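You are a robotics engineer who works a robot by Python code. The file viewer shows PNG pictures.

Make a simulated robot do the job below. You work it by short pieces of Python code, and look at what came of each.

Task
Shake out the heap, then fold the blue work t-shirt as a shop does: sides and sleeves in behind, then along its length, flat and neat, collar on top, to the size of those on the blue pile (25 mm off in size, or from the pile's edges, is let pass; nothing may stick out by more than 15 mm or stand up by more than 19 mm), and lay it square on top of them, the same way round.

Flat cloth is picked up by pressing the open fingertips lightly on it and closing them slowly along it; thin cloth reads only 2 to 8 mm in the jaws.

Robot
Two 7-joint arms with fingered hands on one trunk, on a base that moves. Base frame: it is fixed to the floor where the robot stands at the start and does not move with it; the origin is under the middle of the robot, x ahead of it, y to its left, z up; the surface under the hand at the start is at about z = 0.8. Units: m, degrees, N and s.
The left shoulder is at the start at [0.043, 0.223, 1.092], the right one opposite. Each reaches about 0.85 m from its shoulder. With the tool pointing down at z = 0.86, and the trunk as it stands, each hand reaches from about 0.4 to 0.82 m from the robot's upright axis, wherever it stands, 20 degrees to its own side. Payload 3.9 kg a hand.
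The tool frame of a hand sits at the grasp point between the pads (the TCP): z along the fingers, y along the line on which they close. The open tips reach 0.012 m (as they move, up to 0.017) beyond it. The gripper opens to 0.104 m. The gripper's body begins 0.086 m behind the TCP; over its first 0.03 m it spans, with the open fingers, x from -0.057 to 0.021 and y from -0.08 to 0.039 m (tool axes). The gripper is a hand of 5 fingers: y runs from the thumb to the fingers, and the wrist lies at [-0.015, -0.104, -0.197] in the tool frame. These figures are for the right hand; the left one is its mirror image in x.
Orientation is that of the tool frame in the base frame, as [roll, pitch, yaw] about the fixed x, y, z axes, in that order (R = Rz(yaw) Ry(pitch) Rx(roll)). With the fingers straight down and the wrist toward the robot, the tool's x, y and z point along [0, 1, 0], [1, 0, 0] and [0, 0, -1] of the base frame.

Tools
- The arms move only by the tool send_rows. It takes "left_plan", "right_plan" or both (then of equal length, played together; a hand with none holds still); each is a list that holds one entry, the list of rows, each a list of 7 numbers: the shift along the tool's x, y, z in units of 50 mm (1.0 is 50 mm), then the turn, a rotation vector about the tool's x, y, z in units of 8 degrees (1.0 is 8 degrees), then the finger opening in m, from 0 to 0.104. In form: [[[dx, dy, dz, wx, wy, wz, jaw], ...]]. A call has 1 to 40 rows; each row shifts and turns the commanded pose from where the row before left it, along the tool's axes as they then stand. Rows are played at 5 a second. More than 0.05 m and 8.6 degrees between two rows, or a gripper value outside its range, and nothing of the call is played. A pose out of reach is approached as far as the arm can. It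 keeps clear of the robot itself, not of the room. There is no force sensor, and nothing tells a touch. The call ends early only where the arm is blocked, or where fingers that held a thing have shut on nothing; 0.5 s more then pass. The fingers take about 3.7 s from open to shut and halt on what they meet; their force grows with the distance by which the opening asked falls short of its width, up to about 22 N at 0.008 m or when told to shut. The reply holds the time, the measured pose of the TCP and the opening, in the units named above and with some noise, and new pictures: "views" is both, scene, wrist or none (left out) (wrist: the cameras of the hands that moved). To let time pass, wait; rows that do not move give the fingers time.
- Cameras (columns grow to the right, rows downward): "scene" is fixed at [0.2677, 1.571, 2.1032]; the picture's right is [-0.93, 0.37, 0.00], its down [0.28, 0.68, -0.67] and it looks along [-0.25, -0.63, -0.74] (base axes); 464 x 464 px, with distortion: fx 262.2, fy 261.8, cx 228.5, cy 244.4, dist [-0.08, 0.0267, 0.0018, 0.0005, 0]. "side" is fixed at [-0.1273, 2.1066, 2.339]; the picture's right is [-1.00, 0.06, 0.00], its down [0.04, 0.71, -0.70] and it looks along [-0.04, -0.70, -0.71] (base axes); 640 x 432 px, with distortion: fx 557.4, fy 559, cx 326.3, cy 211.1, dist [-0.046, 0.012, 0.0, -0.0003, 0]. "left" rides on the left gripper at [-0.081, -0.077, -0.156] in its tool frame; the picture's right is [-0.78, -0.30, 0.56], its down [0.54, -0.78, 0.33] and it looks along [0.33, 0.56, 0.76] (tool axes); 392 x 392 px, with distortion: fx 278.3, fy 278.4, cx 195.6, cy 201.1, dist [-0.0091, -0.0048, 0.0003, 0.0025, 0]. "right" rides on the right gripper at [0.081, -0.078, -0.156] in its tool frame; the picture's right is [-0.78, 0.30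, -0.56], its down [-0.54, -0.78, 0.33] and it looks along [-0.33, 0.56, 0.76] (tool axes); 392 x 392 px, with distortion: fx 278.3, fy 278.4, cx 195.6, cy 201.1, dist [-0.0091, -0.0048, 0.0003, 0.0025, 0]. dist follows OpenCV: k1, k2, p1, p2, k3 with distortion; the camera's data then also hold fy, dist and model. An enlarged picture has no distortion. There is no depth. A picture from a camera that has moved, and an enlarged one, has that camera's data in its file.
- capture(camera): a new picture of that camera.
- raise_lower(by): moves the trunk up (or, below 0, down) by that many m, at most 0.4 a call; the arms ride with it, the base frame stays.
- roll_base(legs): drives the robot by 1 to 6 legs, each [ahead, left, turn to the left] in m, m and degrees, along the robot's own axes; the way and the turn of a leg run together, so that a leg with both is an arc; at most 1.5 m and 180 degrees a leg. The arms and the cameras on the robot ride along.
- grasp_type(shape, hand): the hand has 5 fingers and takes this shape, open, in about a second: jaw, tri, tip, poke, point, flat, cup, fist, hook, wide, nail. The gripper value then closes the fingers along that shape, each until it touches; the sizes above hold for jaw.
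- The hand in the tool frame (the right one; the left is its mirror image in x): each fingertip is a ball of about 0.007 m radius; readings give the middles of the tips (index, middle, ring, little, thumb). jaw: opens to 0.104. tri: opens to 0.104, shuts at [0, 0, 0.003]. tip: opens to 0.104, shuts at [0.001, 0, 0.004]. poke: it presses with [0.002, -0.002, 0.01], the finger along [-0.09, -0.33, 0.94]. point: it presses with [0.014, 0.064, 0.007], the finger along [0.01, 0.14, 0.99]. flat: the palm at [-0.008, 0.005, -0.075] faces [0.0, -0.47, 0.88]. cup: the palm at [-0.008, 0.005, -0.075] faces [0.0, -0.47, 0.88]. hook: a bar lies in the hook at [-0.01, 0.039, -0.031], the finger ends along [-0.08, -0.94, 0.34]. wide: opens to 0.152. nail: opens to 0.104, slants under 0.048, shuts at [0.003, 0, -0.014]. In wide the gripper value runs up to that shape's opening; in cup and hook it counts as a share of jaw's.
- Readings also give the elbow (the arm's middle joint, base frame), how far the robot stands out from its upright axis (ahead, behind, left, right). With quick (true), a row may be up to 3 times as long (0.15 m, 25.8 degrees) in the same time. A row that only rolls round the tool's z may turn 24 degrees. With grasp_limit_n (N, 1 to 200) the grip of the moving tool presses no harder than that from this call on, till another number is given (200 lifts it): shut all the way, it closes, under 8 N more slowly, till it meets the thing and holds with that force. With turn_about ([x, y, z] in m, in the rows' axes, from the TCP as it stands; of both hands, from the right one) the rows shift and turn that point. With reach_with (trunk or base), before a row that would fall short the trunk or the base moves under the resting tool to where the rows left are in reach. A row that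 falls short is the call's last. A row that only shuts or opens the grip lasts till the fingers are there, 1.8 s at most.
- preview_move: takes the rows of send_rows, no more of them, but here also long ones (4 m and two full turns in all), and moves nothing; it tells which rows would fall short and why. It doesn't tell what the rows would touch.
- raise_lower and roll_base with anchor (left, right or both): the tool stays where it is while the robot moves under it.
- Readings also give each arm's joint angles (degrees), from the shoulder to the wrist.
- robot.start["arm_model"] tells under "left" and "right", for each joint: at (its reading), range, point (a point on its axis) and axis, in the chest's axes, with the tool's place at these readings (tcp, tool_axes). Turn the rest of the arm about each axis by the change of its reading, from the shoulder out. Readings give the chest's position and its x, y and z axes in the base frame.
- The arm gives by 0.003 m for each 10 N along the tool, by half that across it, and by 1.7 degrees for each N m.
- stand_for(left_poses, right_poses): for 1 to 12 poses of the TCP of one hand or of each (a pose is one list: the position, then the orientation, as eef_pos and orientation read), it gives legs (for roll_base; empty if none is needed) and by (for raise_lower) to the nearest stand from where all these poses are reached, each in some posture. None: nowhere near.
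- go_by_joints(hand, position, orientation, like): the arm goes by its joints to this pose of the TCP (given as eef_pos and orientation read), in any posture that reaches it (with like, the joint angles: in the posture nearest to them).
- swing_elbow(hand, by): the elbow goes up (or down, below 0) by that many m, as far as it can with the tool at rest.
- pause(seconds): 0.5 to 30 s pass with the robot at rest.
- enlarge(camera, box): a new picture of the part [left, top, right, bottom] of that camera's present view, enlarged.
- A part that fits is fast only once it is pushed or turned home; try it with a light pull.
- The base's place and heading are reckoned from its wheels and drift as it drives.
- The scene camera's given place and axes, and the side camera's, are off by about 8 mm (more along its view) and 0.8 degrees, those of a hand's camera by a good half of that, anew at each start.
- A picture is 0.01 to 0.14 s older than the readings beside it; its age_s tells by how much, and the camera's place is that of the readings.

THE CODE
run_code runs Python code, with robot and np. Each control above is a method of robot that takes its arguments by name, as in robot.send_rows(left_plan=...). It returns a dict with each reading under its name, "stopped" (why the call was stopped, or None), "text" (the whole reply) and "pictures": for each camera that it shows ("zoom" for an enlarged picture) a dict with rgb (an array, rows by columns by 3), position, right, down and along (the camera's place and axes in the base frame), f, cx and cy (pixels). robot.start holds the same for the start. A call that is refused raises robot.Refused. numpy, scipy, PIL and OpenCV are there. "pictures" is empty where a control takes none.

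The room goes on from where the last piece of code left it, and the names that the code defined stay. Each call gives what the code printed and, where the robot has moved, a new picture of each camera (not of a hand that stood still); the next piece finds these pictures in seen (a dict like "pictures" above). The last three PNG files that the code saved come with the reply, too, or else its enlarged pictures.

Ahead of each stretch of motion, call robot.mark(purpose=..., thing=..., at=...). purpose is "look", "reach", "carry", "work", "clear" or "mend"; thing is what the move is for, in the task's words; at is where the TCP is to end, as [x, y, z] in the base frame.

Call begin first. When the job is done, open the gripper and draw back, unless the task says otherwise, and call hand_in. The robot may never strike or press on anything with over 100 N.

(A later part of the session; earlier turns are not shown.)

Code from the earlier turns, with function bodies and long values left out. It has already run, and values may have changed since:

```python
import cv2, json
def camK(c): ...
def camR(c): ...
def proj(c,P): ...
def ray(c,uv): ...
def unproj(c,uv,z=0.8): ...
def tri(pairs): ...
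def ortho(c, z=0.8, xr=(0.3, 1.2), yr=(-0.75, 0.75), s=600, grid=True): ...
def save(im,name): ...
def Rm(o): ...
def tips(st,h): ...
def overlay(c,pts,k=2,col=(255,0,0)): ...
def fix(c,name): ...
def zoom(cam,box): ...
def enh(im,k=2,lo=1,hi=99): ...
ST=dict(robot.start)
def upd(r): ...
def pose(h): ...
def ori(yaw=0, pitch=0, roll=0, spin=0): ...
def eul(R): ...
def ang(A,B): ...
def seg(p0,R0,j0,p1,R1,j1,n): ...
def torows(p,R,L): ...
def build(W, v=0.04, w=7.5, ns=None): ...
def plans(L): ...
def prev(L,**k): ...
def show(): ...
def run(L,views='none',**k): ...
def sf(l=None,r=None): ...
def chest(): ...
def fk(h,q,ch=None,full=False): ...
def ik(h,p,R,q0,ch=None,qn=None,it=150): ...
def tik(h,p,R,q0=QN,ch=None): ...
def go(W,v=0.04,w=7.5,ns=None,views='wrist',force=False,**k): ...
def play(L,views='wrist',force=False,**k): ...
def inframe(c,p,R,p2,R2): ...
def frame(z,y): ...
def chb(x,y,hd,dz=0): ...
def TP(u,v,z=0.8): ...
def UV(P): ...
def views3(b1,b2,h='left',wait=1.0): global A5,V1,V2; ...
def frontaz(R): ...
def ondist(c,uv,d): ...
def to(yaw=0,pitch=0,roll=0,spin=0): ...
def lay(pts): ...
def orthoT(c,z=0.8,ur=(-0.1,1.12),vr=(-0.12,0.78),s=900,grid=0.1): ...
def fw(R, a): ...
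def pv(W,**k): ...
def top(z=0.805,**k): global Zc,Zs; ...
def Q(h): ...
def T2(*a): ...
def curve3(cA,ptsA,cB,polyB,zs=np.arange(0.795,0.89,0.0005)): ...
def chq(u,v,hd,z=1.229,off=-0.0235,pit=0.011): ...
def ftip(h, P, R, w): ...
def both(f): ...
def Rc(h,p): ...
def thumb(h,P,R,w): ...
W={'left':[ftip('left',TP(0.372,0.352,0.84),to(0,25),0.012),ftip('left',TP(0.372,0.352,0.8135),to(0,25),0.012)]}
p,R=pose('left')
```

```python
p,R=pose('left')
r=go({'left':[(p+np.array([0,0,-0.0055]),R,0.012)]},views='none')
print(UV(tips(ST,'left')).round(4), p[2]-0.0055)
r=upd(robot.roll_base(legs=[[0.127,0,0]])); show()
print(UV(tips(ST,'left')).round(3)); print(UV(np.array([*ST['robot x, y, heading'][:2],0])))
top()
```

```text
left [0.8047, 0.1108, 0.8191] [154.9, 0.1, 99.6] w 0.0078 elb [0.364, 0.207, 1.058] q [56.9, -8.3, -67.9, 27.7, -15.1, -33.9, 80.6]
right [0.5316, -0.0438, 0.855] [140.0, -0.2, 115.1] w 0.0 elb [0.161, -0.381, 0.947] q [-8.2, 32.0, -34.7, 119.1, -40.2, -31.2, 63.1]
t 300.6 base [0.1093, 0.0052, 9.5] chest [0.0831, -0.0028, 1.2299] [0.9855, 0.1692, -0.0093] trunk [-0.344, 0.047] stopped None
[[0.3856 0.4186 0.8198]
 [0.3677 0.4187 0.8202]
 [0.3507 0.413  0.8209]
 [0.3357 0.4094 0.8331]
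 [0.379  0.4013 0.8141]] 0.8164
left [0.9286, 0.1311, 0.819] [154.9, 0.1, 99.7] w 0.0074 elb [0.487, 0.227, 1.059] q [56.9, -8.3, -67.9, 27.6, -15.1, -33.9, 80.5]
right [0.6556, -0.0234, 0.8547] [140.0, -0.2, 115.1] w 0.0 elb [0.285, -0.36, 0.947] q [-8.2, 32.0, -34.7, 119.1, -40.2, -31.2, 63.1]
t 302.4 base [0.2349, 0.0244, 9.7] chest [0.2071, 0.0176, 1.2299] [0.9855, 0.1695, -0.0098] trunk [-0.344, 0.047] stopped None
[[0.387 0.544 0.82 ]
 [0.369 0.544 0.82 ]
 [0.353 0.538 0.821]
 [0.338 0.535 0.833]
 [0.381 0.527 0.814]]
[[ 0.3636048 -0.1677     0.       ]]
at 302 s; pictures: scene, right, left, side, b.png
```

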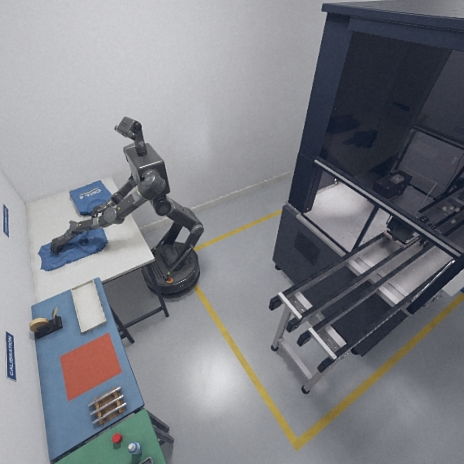

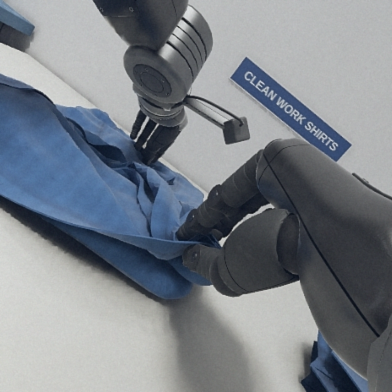

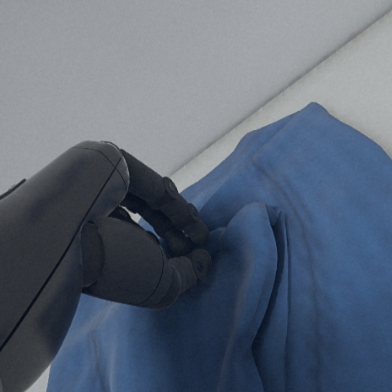

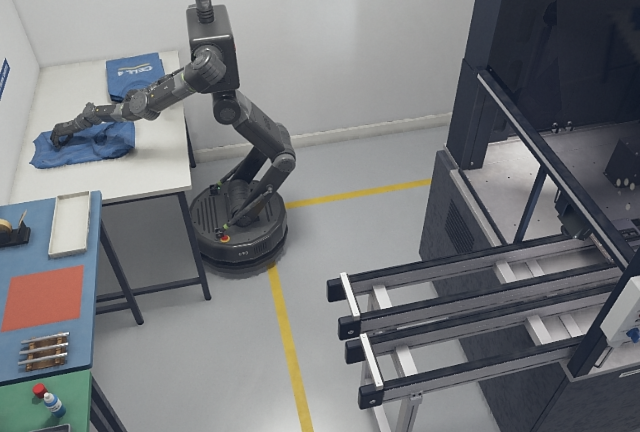

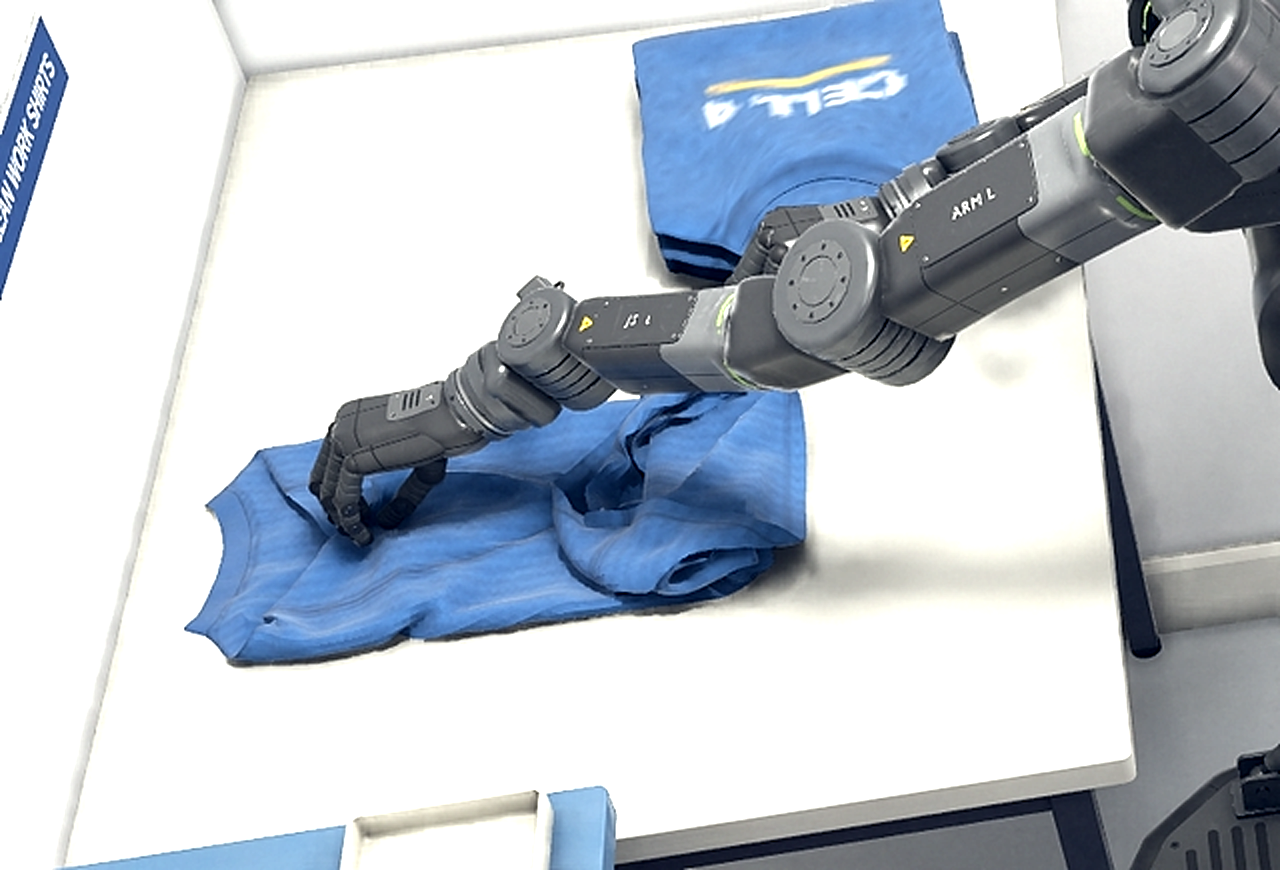

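```python
p,R=pose('left')
robot.mark(purpose='mend',thing='left hem corner of the blue work t-shirt',at=list(map(float,TP(0.33,0.36,0.92))))
W={'left':[(p+np.array([0,0,0.03]),R,0.016),(TP(0.35,0.45,0.915),to(-8,22),0.035),(TP(0.31,0.34,0.925),to(-15,20),0.05)]}
r=go(W,v=[0.02,0.04,0.04])
top()
Z1=zoom('side',[80,120,150,165]); Z2=zoom('scene',[55,225,115,275])
save(enh(Z1['rgb']),'b.png'); save(enh(Z2['rgb']),'a.png')
L=robot.capture(camera='left')['pictures']['left']; Rr=robot.capture(camera='right')['pictures']['right']
save(np.hstack([enh(L['rgb']),enh(Rr['rgb'])]),'c.png')
```

```text
left [0.7258, 0.1678, 0.9258] [160.2, 0.1, 84.9] w 0.0487 elb [0.404, 0.456, 1.072] q [54.8, 35.5, -76.0, 111.2, 9.7, -64.2, 67.7]
right [0.6551, -0.0226, 0.8551] [140.0, -0.1, 115.1] w 0.0 elb [0.285, -0.36, 0.947] q [-8.2, 32.0, -34.7, 119.1, -40.2, -31.2, 63.1]
t 305.3 base [0.235, 0.0244, 9.6] chest [0.2066, 0.0187, 1.2298] [0.9855, 0.1693, -0.0095] trunk [-0.344, 0.047] stopped None
at 305 s; pictures: scene, left, side, b.png, a.png, c.png
```

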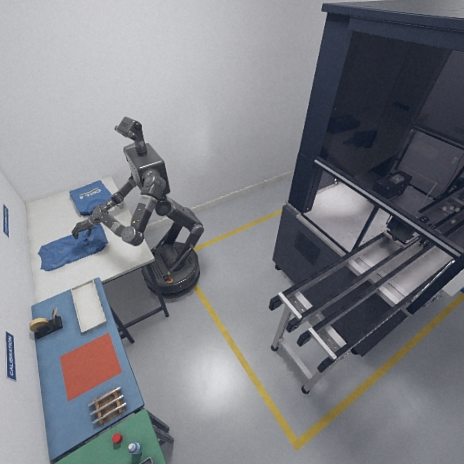

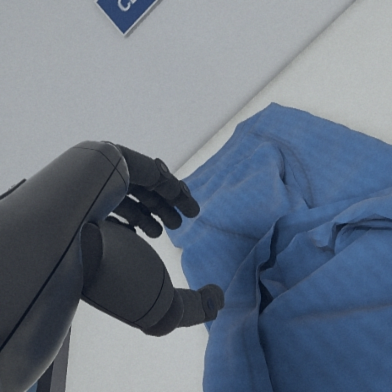

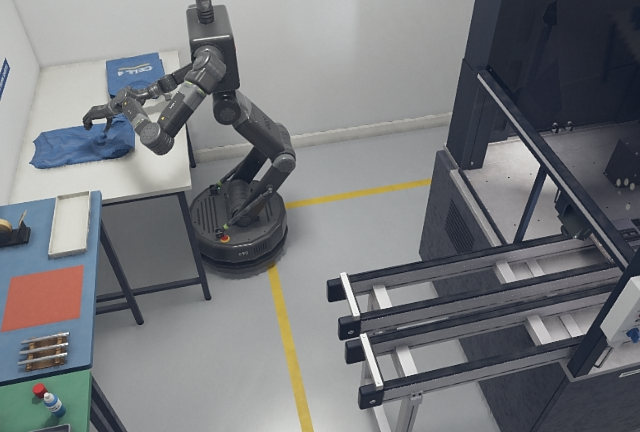

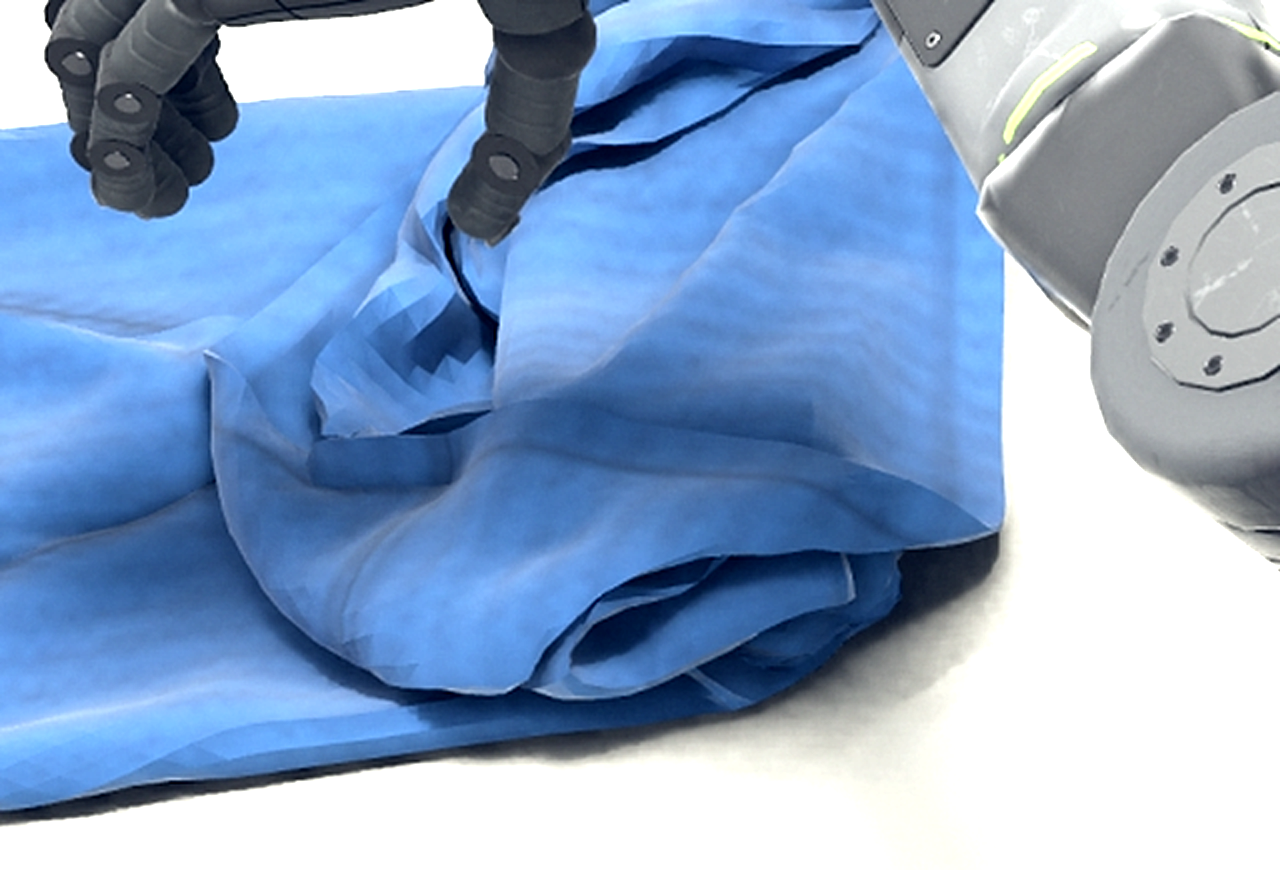

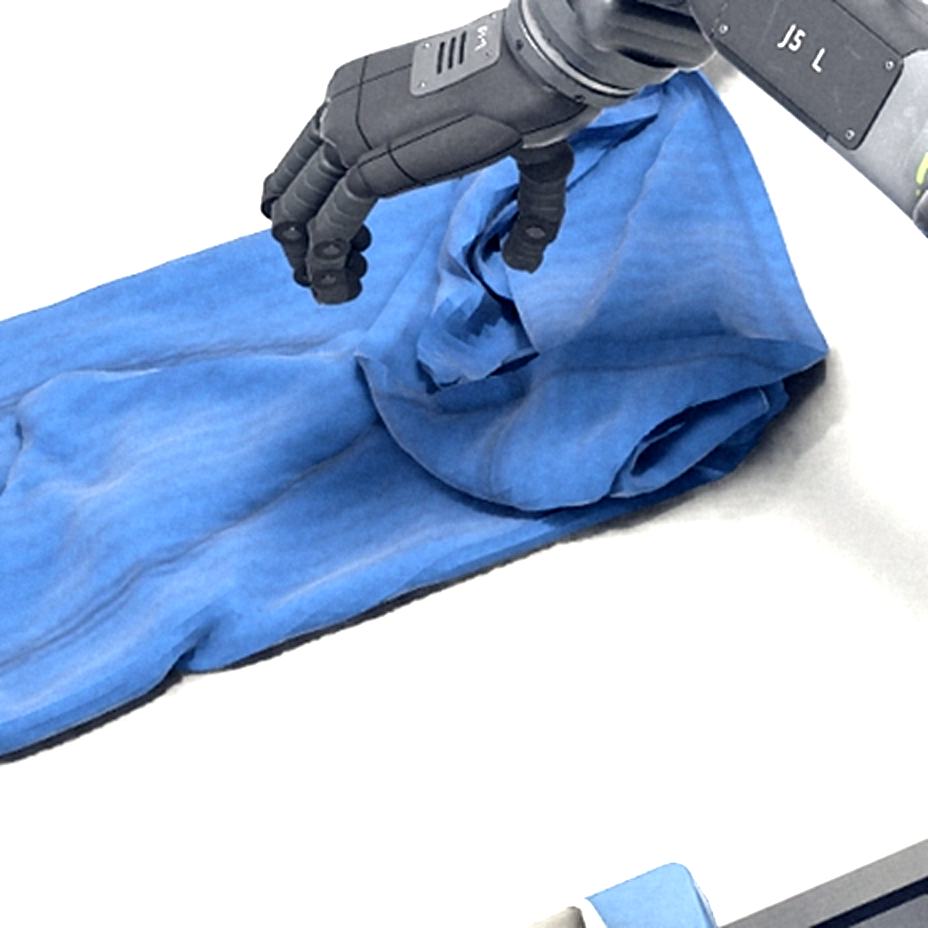

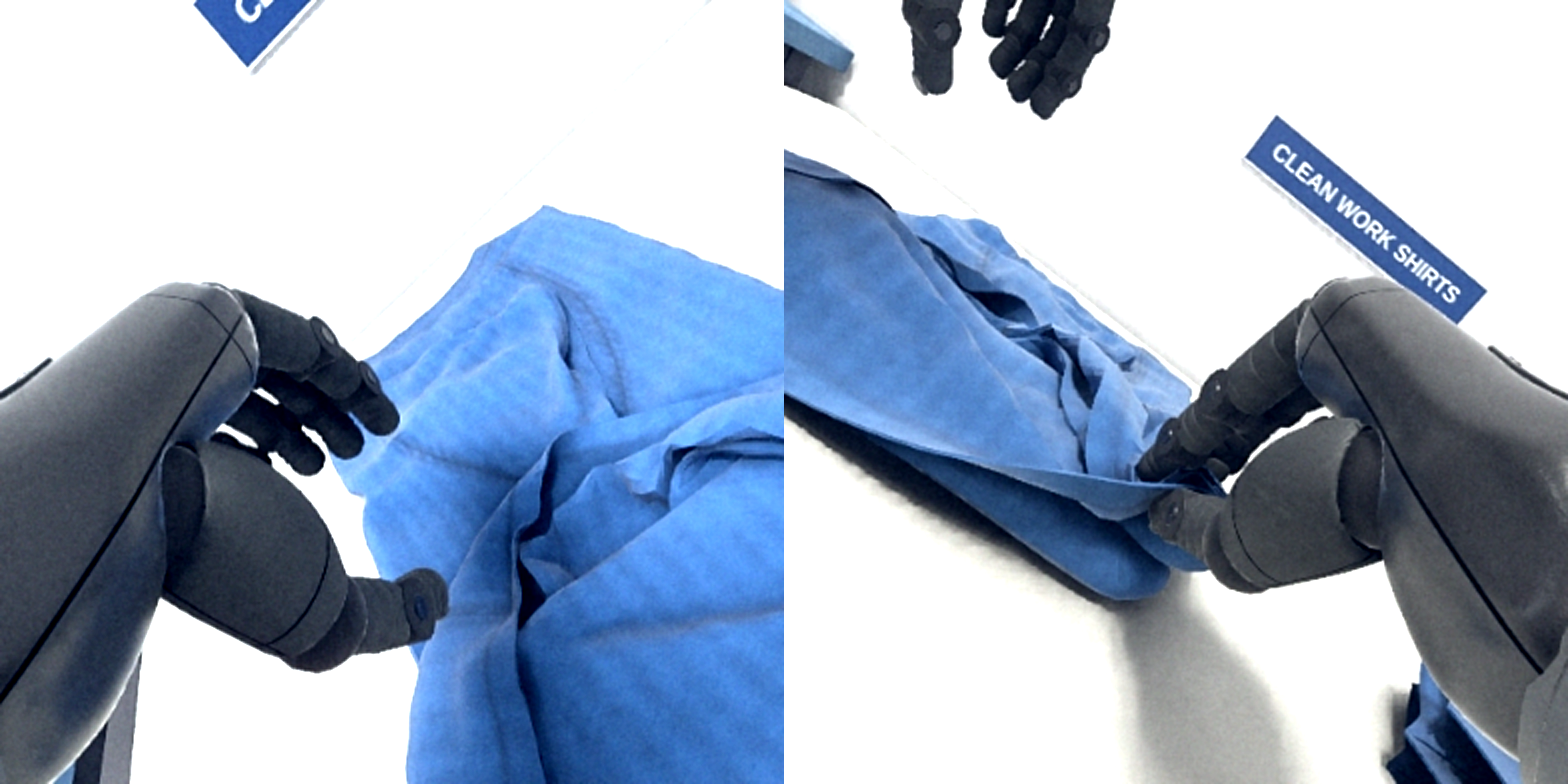

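```python
print(Z1['rgb'].shape,Z2['rgb'].shape)
Lf=fix(L,'left')
P=T2((Z1,(210,352)),(Z2,(358,353)),(Lf,(552,440)))
for a,b in [((1000,528),(828,350)),((520,690),(607,497)),((720,557),(700,407)),((400,688),(520,510)),((325,435),(437,388)),((848,555),(765,392))]:
    T2((Z1,a),(Z2,b))
Z3=zoom('left',[180,190,392,392])
def en2(im,k=2,clip=4):
    im=cv2.resize(np.ascontiguousarray(im),None,fx=k,fy=k,interpolation=cv2.INTER_CUBIC)
    g=cv2.GaussianBlur(im.mean(2).astype(np.float32),(0,0),1.5)
    b=cv2.GaussianBlur(g,(0,0),25)
    return np.repeat(np.clip(128+ (g-b)/(b+10)*600+ (b-b.mean())*0.5,0,255)[...,None],3,2).astype(np.uint8)
save(en2(Z1['rgb']),'a.png'); save(enh(Z3['rgb']),'b.png'); save(en2(Z3['rgb']),'c.png')
```

```text
(435, 640, 3) (464, 464, 3)
[0.367 0.398 0.837] [array([ 0.1, -5. ]), array([-0.4,  2.4]), array([0.5, 1. ])]
[0.298 0.219 0.8  ] [array([ 2.3, -2.9]), array([-0.6,  2. ])]
[0.239 0.325 0.818] [array([ 3.5, -3.8]), array([-1.1,  2.7])]
[0.249 0.274 0.84 ] [array([ 2.1, -2.3]), array([-0.6,  1.7])]
[0.29  0.364 0.785] [array([ 2.2, -1.9]), array([-0.7,  1.5])]
[0.349 0.375 0.818] [array([ 1.5, -1.2]), array([-0.4,  1.1])]
[0.255 0.248 0.831] [array([ 1.2, -1. ]), array([-0.3,  0.9])]
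at 305 s; pictures: a.png, b.png, c.png
```

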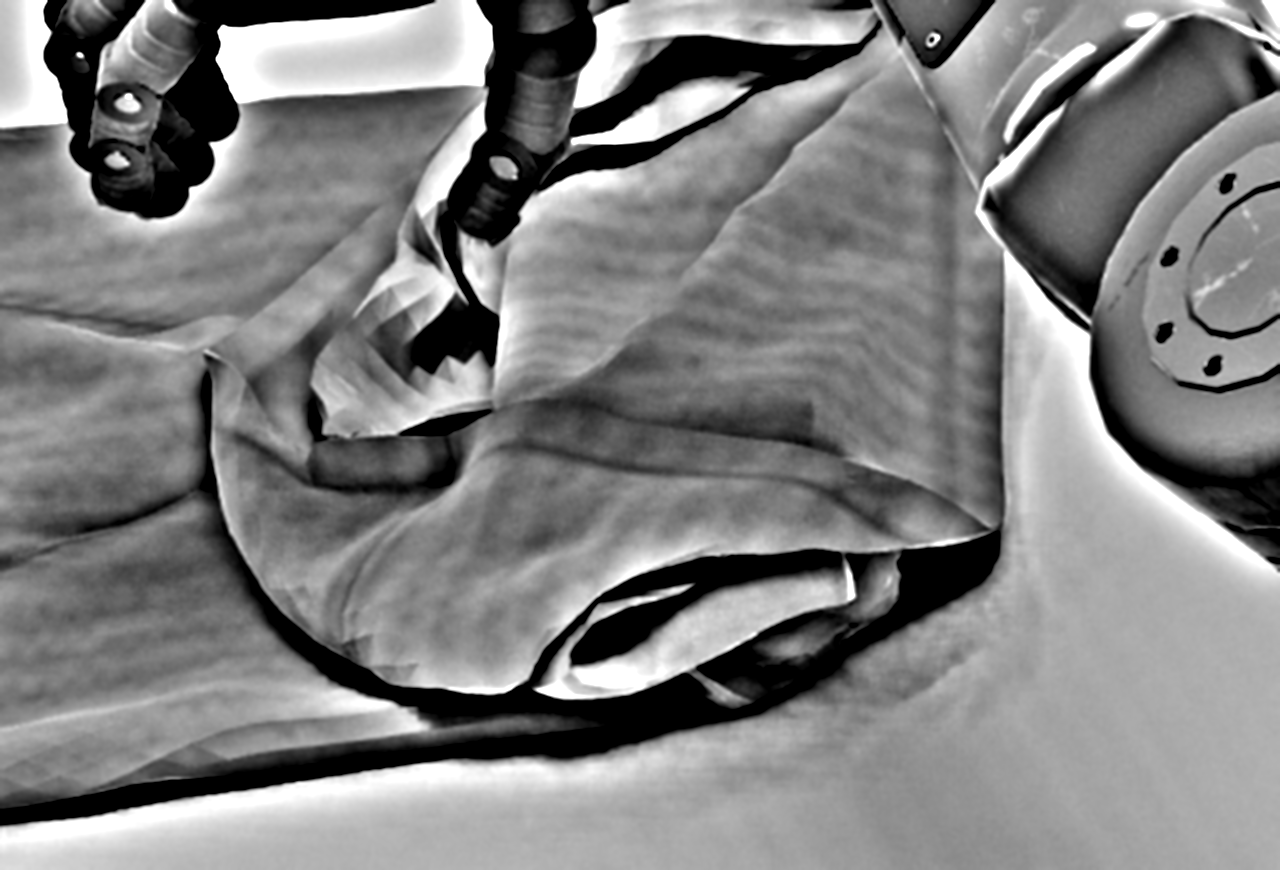

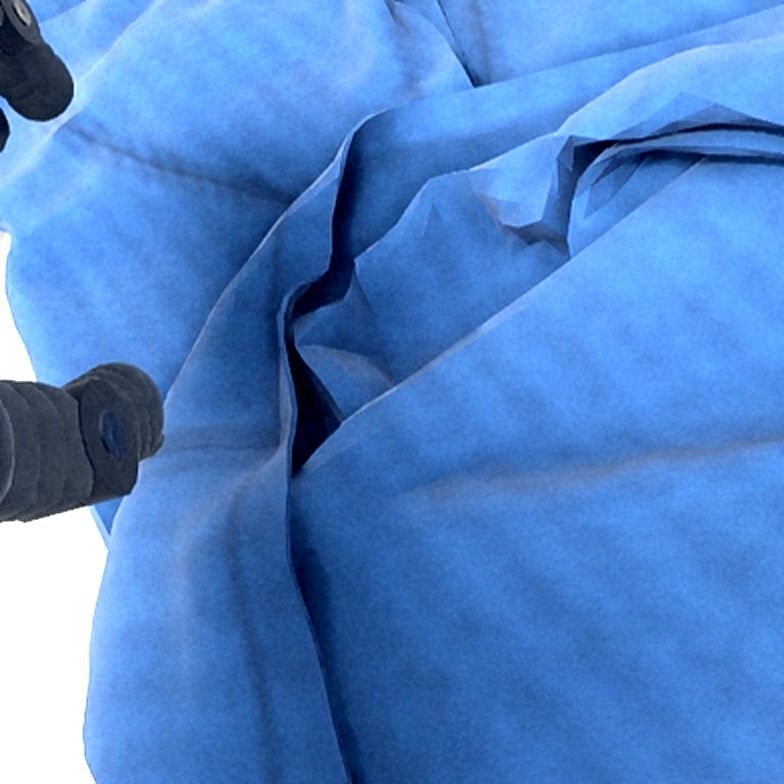

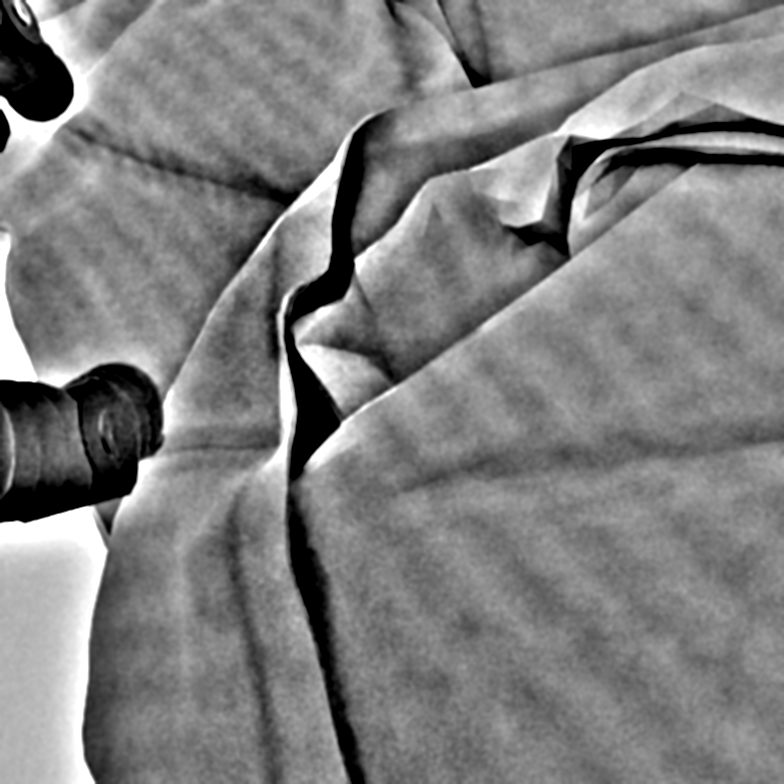

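```python
Ptip=T2((Z1,(210,352)),(Z3,(362,122)))
Pb=T2((Z1,(312,470)),(Z3,(285,300)))
Pc=T2((Z1,(455,470)),(Z3,(288,445)))
Pc2=T2((Z1,(462,445)),(Z3,(290,460)))
Ps=T2((Z1,(345,610)),(Z3,(165,448)))
Pd=T2((Z1,(570,400)),(Z3,(293,565)))
Pe=T2((Z1,(495,410)),(Z3,(305,470)))
Pf=T2((Z1,(315,378)),(Z3,(430,180)))
Pg=T2((Z1,(330,435)),(Z3,(355,262)))
# epipolar lines of the corner into the side picture
im=enh(Z1['rgb']).copy()
for px,col in (((288,445),(255,0,0)),((165,448),(0,255,0)),((285,300),(255,255,0)),((293,565),(255,0,255))):
    for z in np.arange(0.80,0.881,0.01):
        q=proj(Z1,unproj(Z3,np.array([px])/2,z))[0]*2
        cv2.circle(im,tuple(int(x) for x in q),3,col,-1); cv2.putText(im,'%d'%round((z-0.8)*100),(int(q[0])+4,int(q[1])),0,0.4,col,1)
save(im,'a.png')
```

```text
[0.37  0.401 0.833] [array([-2.5, -1.7]), array([1.3, 2.6])]
[0.323 0.376 0.828] [array([-2.6, -1.2]), array([1.3, 2.7])]
[0.304 0.34  0.835] [array([-0.9, -0.2]), array([0.7, 1.3])]
[0.304 0.335 0.841] [array([2.9, 1.3]), array([-1.4, -2.5])]
[0.273 0.368 0.823] [array([-4.1, -1.6]), array([1.9, 3.9])]
[0.297 0.307 0.855] [array([0.9, 0.5]), array([-0.4, -0.6])]
[0.308 0.326 0.847] [array([2. , 0.9]), array([-1. , -1.7])]
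[0.372 0.381 0.82 ] [array([-3.8, -2.2]), array([2.1, 3.8])]
[0.343 0.375 0.823] [array([-3. , -1.5]), array([1.6, 3. ])]
at 305 s; pictures: a.png
```

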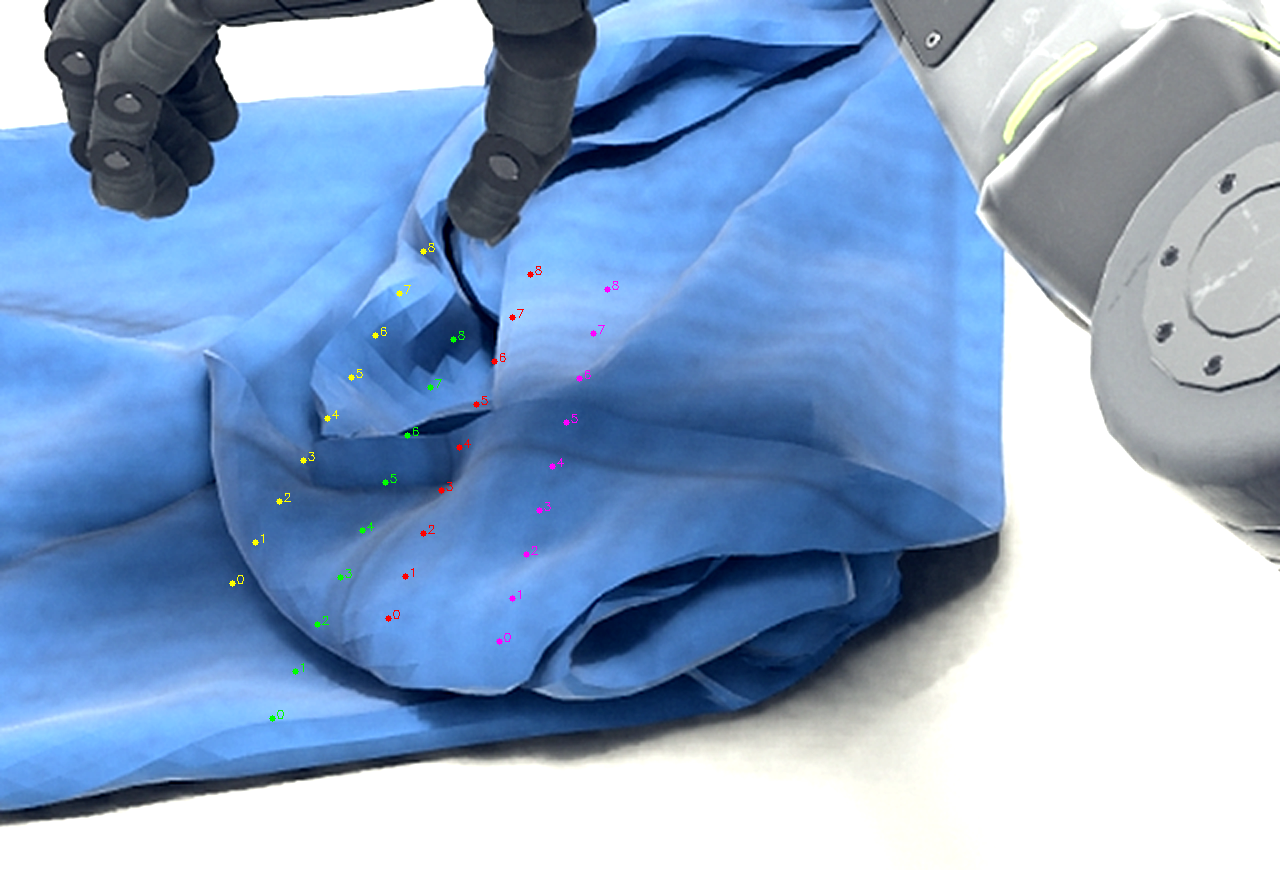

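```python
q0=np.array(ST['left_joint angles'])
for yaw in (45,60,72):
    for pit in (0,15):
        print(yaw,pit,end=' '); q=tik('left',TP(0.31,0.345,0.832),to(yaw,pit),q0)
pv({'left':[(TP(0.315,0.34,0.885),to(60,12),0.034),(TP(0.31,0.345,0.832),to(60,12),0.034)]})
for bv in (-0.40,-0.50):
  ch=chq(0.363,bv,-0.5)
  for P,Rq in ((TP(0.14,0.04,0.83),to(60,30,-20)),(TP(0.14,0.04,0.83),to(45,35)),(TP(0.235,0.0,0.90),to(0,35)),(TP(0.335,-0.01,0.835),to(-45,35))):
    q=tik('left',P,Rq,q,ch)
```

```text
45 0 left [0.73 0.17 0.83] [  50.    8.  -67.   77.   11. -102.  100.] err 0.0 0.0 elb [0.45 0.31 1.02]
45 15 left [0.73 0.17 0.83] [  48.    4.  -73.   76.   -4. -106.  103.] err 0.0 0.0 elb [0.45 0.29 1.01]
60 0 left [0.73 0.17 0.83] [  50.    2.  -64.   69.    9. -108.  109.] err 0.0 0.0 elb [0.46 0.28 1.02]
60 15 left [0.73 0.17 0.83] [  49.   -3.  -70.   64.   -3. -112.  111.] err 0.0 0.0 elb [0.46 0.25 1.02]
72 0 left [0.73 0.17 0.83] [  51.   -2.  -61.   61.    9. -112.  117.] err 0.0 0.0 elb [0.47 0.26 1.03]
72 15 left [0.73 0.17 0.83] [  52.   -9.  -68.   51.    0. -114.  119.] err 0.002 0.5 elb [0.47 0.22 1.04]
['every row is in reach']
left [0.4  0.28 0.83] [  30.   28.  -72.  102.  -27. -114.  127.] err 0.004 1.1 elb [0.11 0.37 0.97]
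left [0.4  0.28 0.83] [  35.   31.  -80.  103.  -26. -113.  108.] err 0.0 0.0 elb [0.13 0.38 0.99]
left [0.38 0.18 0.9 ] [ 42.  46. -93. 130. -32. -87.  95.] err 0.0 0.0 elb [0.11 0.45 1.05]
left [0.39 0.08 0.84] [  49.   47. -101.  113.  -48.  -32.  104.] err 0.0 0.0 elb [0.12 0.46 1.07]
left [0.4  0.28 0.83] [  36.   21.  -64.   83.  -26. -102.  122.] err 0.0 0.0 elb [0.06 0.32 0.98]
left [0.4  0.28 0.83] [ 40.  24. -72.  85. -24. -99. 103.] err 0.0 0.0 elb [0.06 0.34 1.  ]
left [0.38 0.18 0.9 ] [ 45.  42. -82. 115. -23. -72.  91.] err 0.0 0.0 elb [0.03 0.42 1.05]
left [0.39 0.08 0.84] [ 45.  40. -82.  96. -35. -14.  92.] err 0.0 0.0 elb [0.03 0.41 1.04]
at 305 s; pictures: scene, side
```

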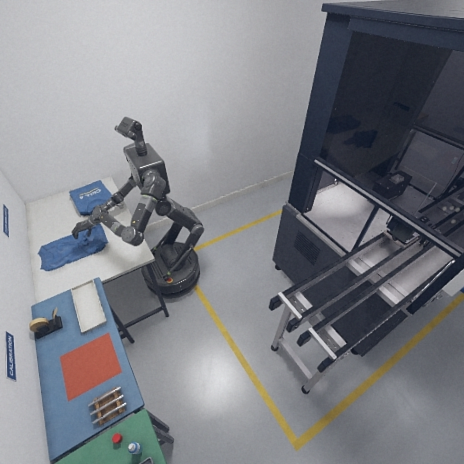

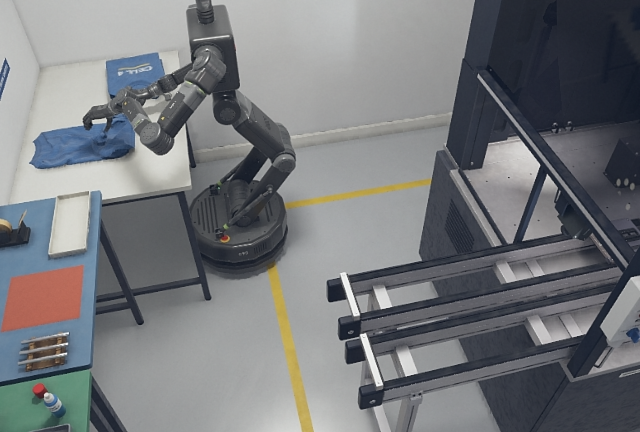

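```python
robot.mark(purpose='mend',thing='left hem corner of the blue work t-shirt',at=list(map(float,TP(0.31,0.345,0.832))))
r=go({'left':[(TP(0.308,0.348,0.882),to(60,10),0.034)]},w=8.2)
print(UV(tips(ST,'left')).round(3))
Z3=zoom('left',[110,140,330,360]); Z1=zoom('side',[80,120,150,165])
save(enh(Z3['rgb']),'a.png'); save(enh(Z1['rgb']),'b.png'); save(en2(Z3['rgb']),'c.png')
```

```text
left [0.7329, 0.1698, 0.8813] [170.1, 0.3, 160.3] w 0.0344 elb [0.502, 0.296, 1.094] q [65.7, 3.5, -85.9, 72.3, 27.5, -113.5, 123.2]
right [0.6553, -0.0232, 0.8549] [140.0, -0.2, 115.1] w 0.0 elb [0.285, -0.36, 0.947] q [-8.2, 32.0, -34.7, 119.1, -40.2, -31.2, 63.1]
t 308.2 base [0.235, 0.0244, 9.7] chest [0.207, 0.0178, 1.2299] [0.9855, 0.1694, -0.0097] trunk [-0.344, 0.047] stopped None
[[0.291 0.366 0.882]
 [0.282 0.351 0.882]
 [0.273 0.335 0.886]
 [0.265 0.323 0.897]
 [0.329 0.336 0.875]]
at 308 s; pictures: scene, left, side, a.png, b.png, c.png
```

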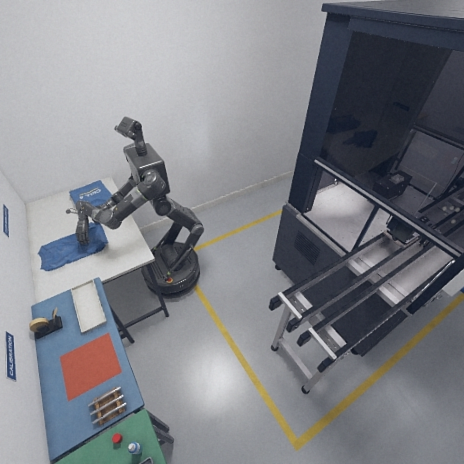

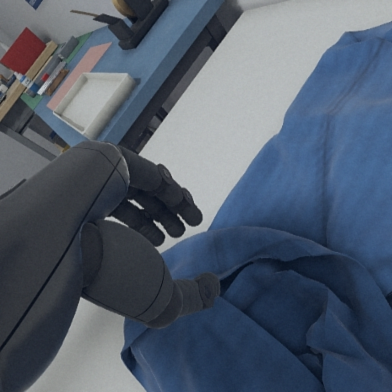

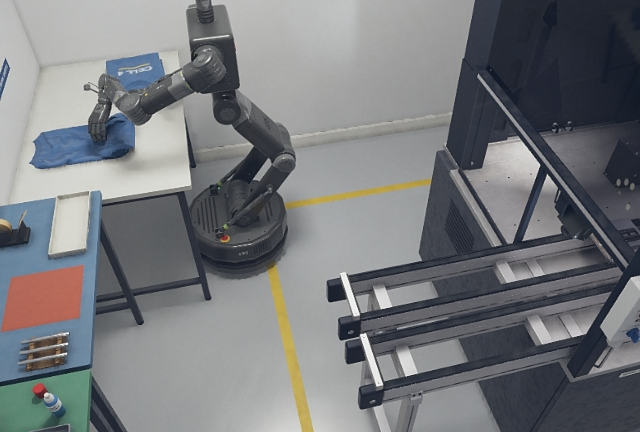

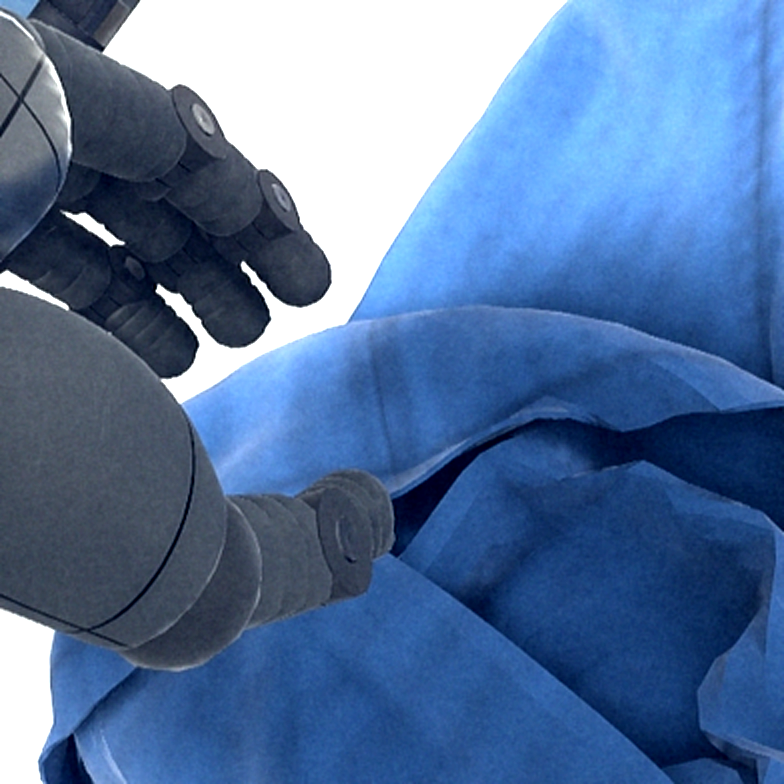

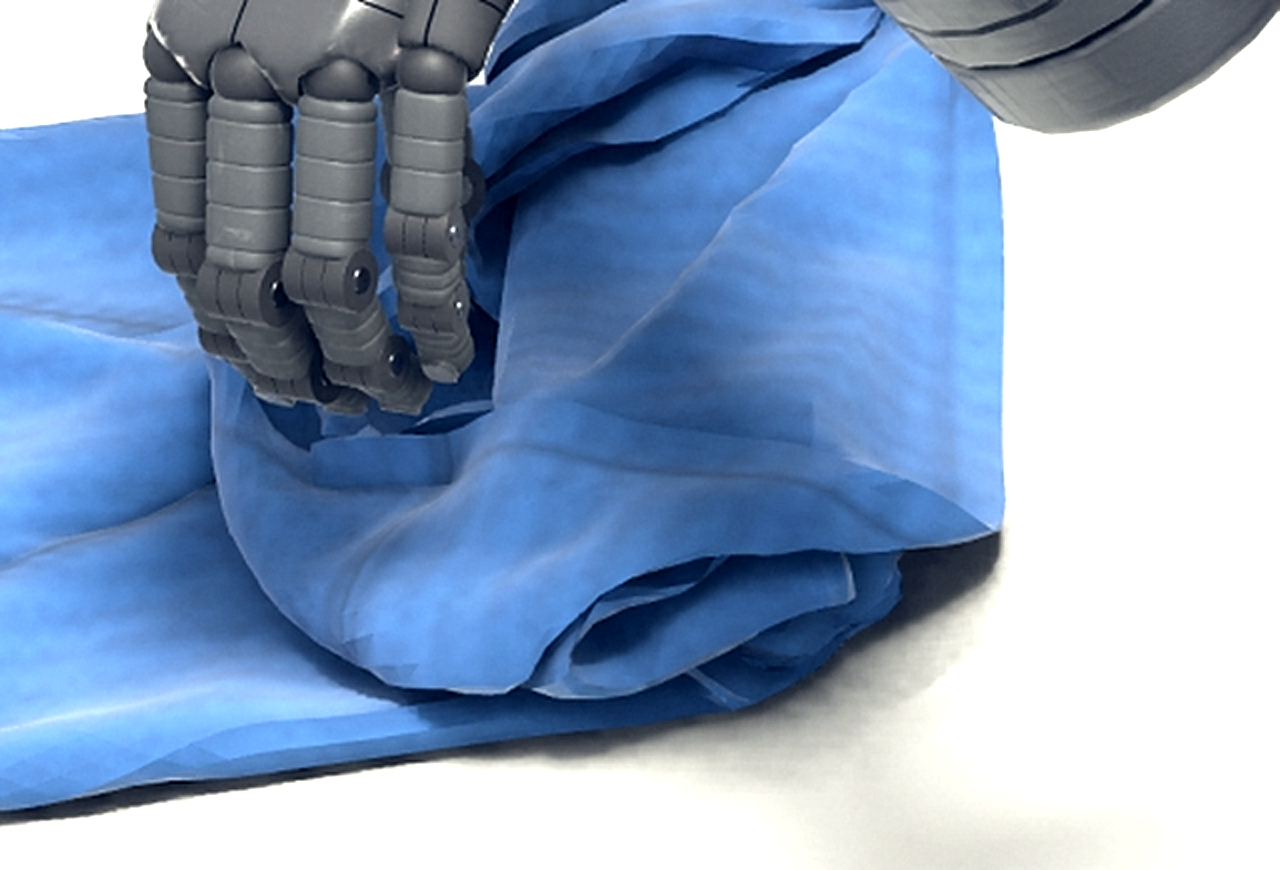

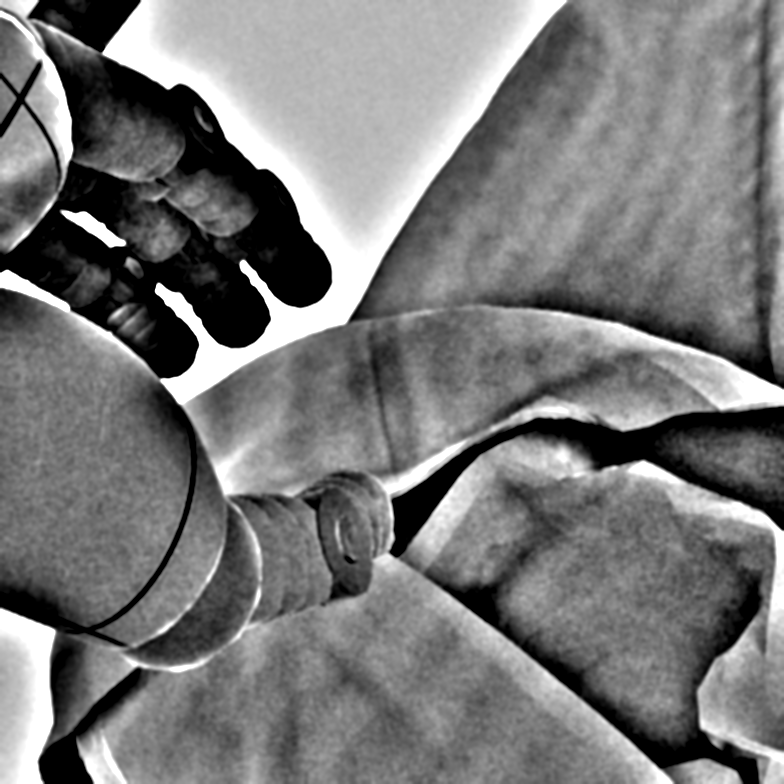

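```python
Pc=T2((Z1,(447,433)),(Z3,(405,492)))
Pk=T2((Z1,(313,445)),(Z3,(548,415)))
Pm=T2((Z1,(380,437)),(Z3,(478,445)))
Pr=T2((Z1,(495,405)),(Z3,(395,557)))
Pq=T2((Z1,(420,424)),(Z3,(470,475)))
Ps=T2((Z1,(345,610)),(Z3,(380,322)))
for px in ((470,480),(450,520),(520,450),(560,560),(500,630)):
    print(px,[UV(unproj(Z3,np.array([px])/2,z)).round(3)[0] for z in (0.81,0.82,0.83,0.84)])
```

```text
[0.31  0.34  0.841] [array([-1. ,  0.7]), array([-0.6,  1.4])]
[0.323 0.372 0.834] [array([1.6, 0.2]), array([ 0.5, -1.2])]
[0.316 0.357 0.838] [array([-1.9,  0.8]), array([-1. ,  2.3])]
[0.317 0.329 0.842] [array([-0.5,  0.6]), array([-0.4,  0.9])]
[0.319 0.349 0.838] [array([-5.2,  1.5]), array([-2.5,  5.7])]
[0.264 0.366 0.828] [array([-3. ,  0.8]), array([-1.2,  2.7])]
(470, 480) [array([0.301, 0.349, 0.81 ]), array([0.308, 0.35 , 0.82 ]), array([0.314, 0.351, 0.83 ]), array([0.321, 0.351, 0.84 ])]
(450, 520) [array([0.303, 0.338, 0.81 ]), array([0.309, 0.34 , 0.82 ]), array([0.316, 0.341, 0.83 ]), array([0.322, 0.342, 0.84 ])]
(520, 450) [array([0.308, 0.362, 0.81 ]), array([0.314, 0.362, 0.82 ]), array([0.32 , 0.362, 0.83 ]), array([0.326, 0.363, 0.84 ])]
(560, 560) [array([0.331, 0.348, 0.81 ]), array([0.336, 0.348, 0.82 ]), array([0.341, 0.349, 0.83 ]), array([0.346, 0.35 , 0.84 ])]
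(500, 630) [array([0.329, 0.327, 0.81 ]), array([0.334, 0.329, 0.82 ]), array([0.339, 0.331, 0.83 ]), array([0.344, 0.333, 0.84 ])]
at 308 s; pictures: none, as the robot has not moved
```

```python
Rg=to(62,0); P=TP(0.3225,0.343,0.8335)
r=go({'left':[thumb('left',P+[0,0,0.02],Rg,0.034),thumb('left',P,Rg,0.034)]},v=[0.02,0.01],views='none')
print(UV(tips(ST,'left')).round(3))
Z3=zoom('left',[110,140,330,360]); save(enh(Z3['rgb']),'a.png')
```

```text
left [0.7379, 0.1785, 0.8368] [-180.0, 0.0, 162.3] w 0.0344 elb [0.49, 0.308, 1.075] q [61.7, 5.8, -81.1, 67.7, 30.2, -104.5, 121.2]
right [0.6555, -0.0232, 0.8549] [140.0, -0.2, 115.1] w 0.0 elb [0.285, -0.36, 0.947] q [-8.2, 32.0, -34.7, 119.1, -40.2, -31.2, 63.1]
t 309.9 base [0.235, 0.0244, 9.6] chest [0.2071, 0.0179, 1.2299] [0.9855, 0.1693, -0.0098] trunk [-0.344, 0.047] stopped None
[[0.283 0.371 0.833]
 [0.275 0.357 0.833]
 [0.265 0.341 0.837]
 [0.256 0.329 0.848]
 [0.322 0.343 0.835]]
at 310 s; pictures: scene, left, side, a.png
```

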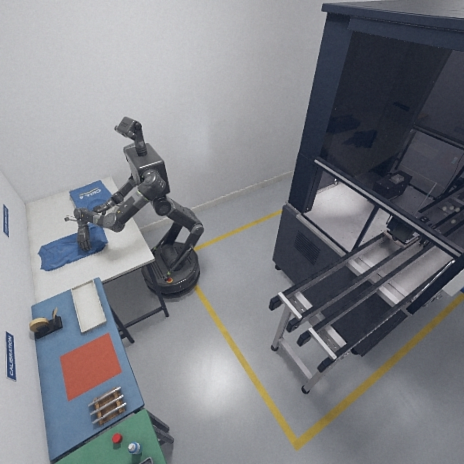

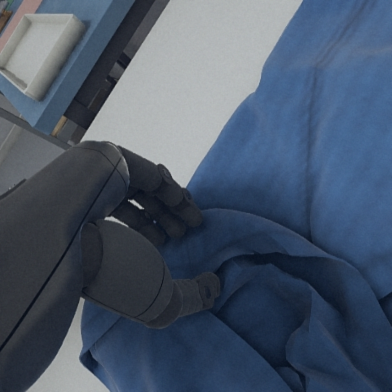

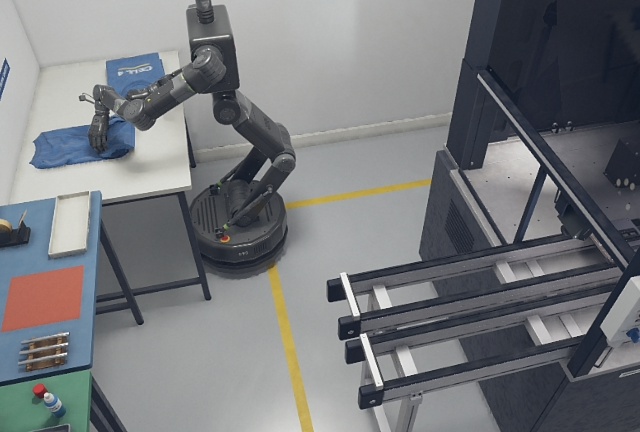

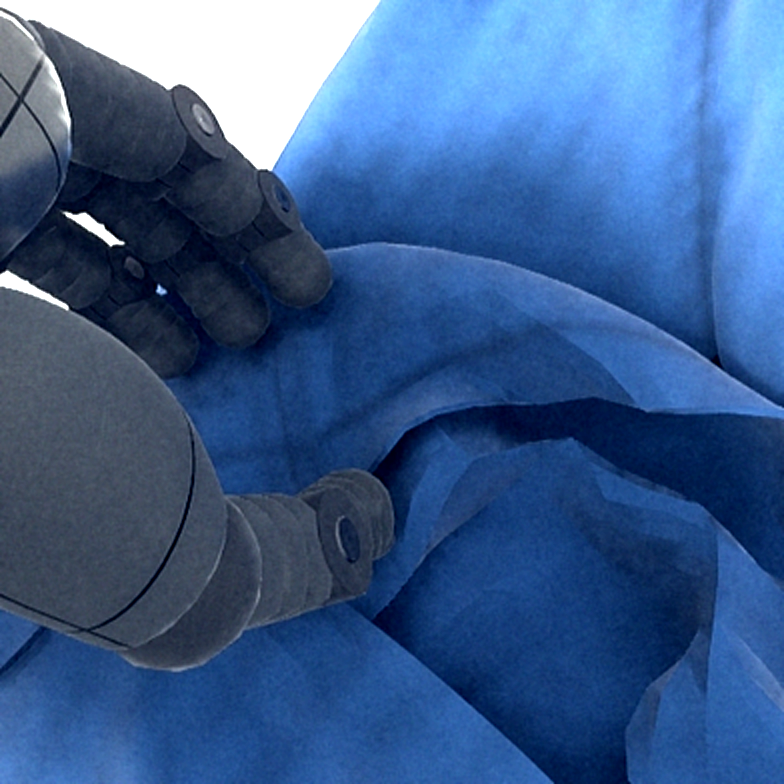

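```python
r=go({'left':[thumb('left',TP(0.3175,0.3445,0.831),Rg,0.0),(None,None,0.0)]},ns=[8,3],views='none')
print(UV(tips(ST,'left')).round(3))
Z3=zoom('left',[110,140,330,360]); save(enh(Z3['rgb']),'a.png')
p,R=pose('left')
r=go({'left':[(TP(0.295,0.335,0.872),to(58,5),0.0)]},v=0.015,views='none')
Z3=zoom('left',[110,140,390,390]); Z1=zoom('side',[80,120,150,165])
save(enh(Z3['rgb']),'b.png'); save(enh(Z1['rgb']),'c.png')
```

```text
left [0.7328, 0.1688, 0.8338] [180.0, -0.1, 161.8] w 0.0 elb [0.49, 0.303, 1.072] q [61.1, 5.0, -81.3, 68.1, 29.8, -105.0, 121.8]
right [0.6554, -0.0232, 0.8549] [140.0, -0.2, 115.1] w 0.0 elb [0.285, -0.36, 0.947] q [-8.2, 32.0, -34.7, 119.1, -40.2, -31.2, 63.1]
t 312.6 base [0.235, 0.0244, 9.6] chest [0.2071, 0.0179, 1.2299] [0.9855, 0.1693, -0.0098] trunk [-0.344, 0.047] stopped None
[[0.311 0.355 0.829]
 [0.302 0.339 0.831]
 [0.296 0.324 0.833]
 [0.287 0.312 0.845]
 [0.309 0.345 0.832]]
left [0.7175, 0.1808, 0.8719] [174.7, 0.2, 158.4] w 0.0 elb [0.491, 0.326, 1.085] q [63.9, 8.9, -83.9, 79.4, 29.1, -111.9, 122.6]
right [0.6553, -0.0231, 0.8549] [140.0, -0.2, 115.1] w 0.0 elb [0.285, -0.36, 0.947] q [-8.2, 32.0, -34.7, 119.1, -40.2, -31.2, 63.1]
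t 314.3 base [0.235, 0.0244, 9.6] chest [0.2069, 0.0181, 1.23] [0.9855, 0.1693, -0.0097] trunk [-0.344, 0.047] stopped None
at 314 s; pictures: scene, left, side, a.png, b.png, c.png
```

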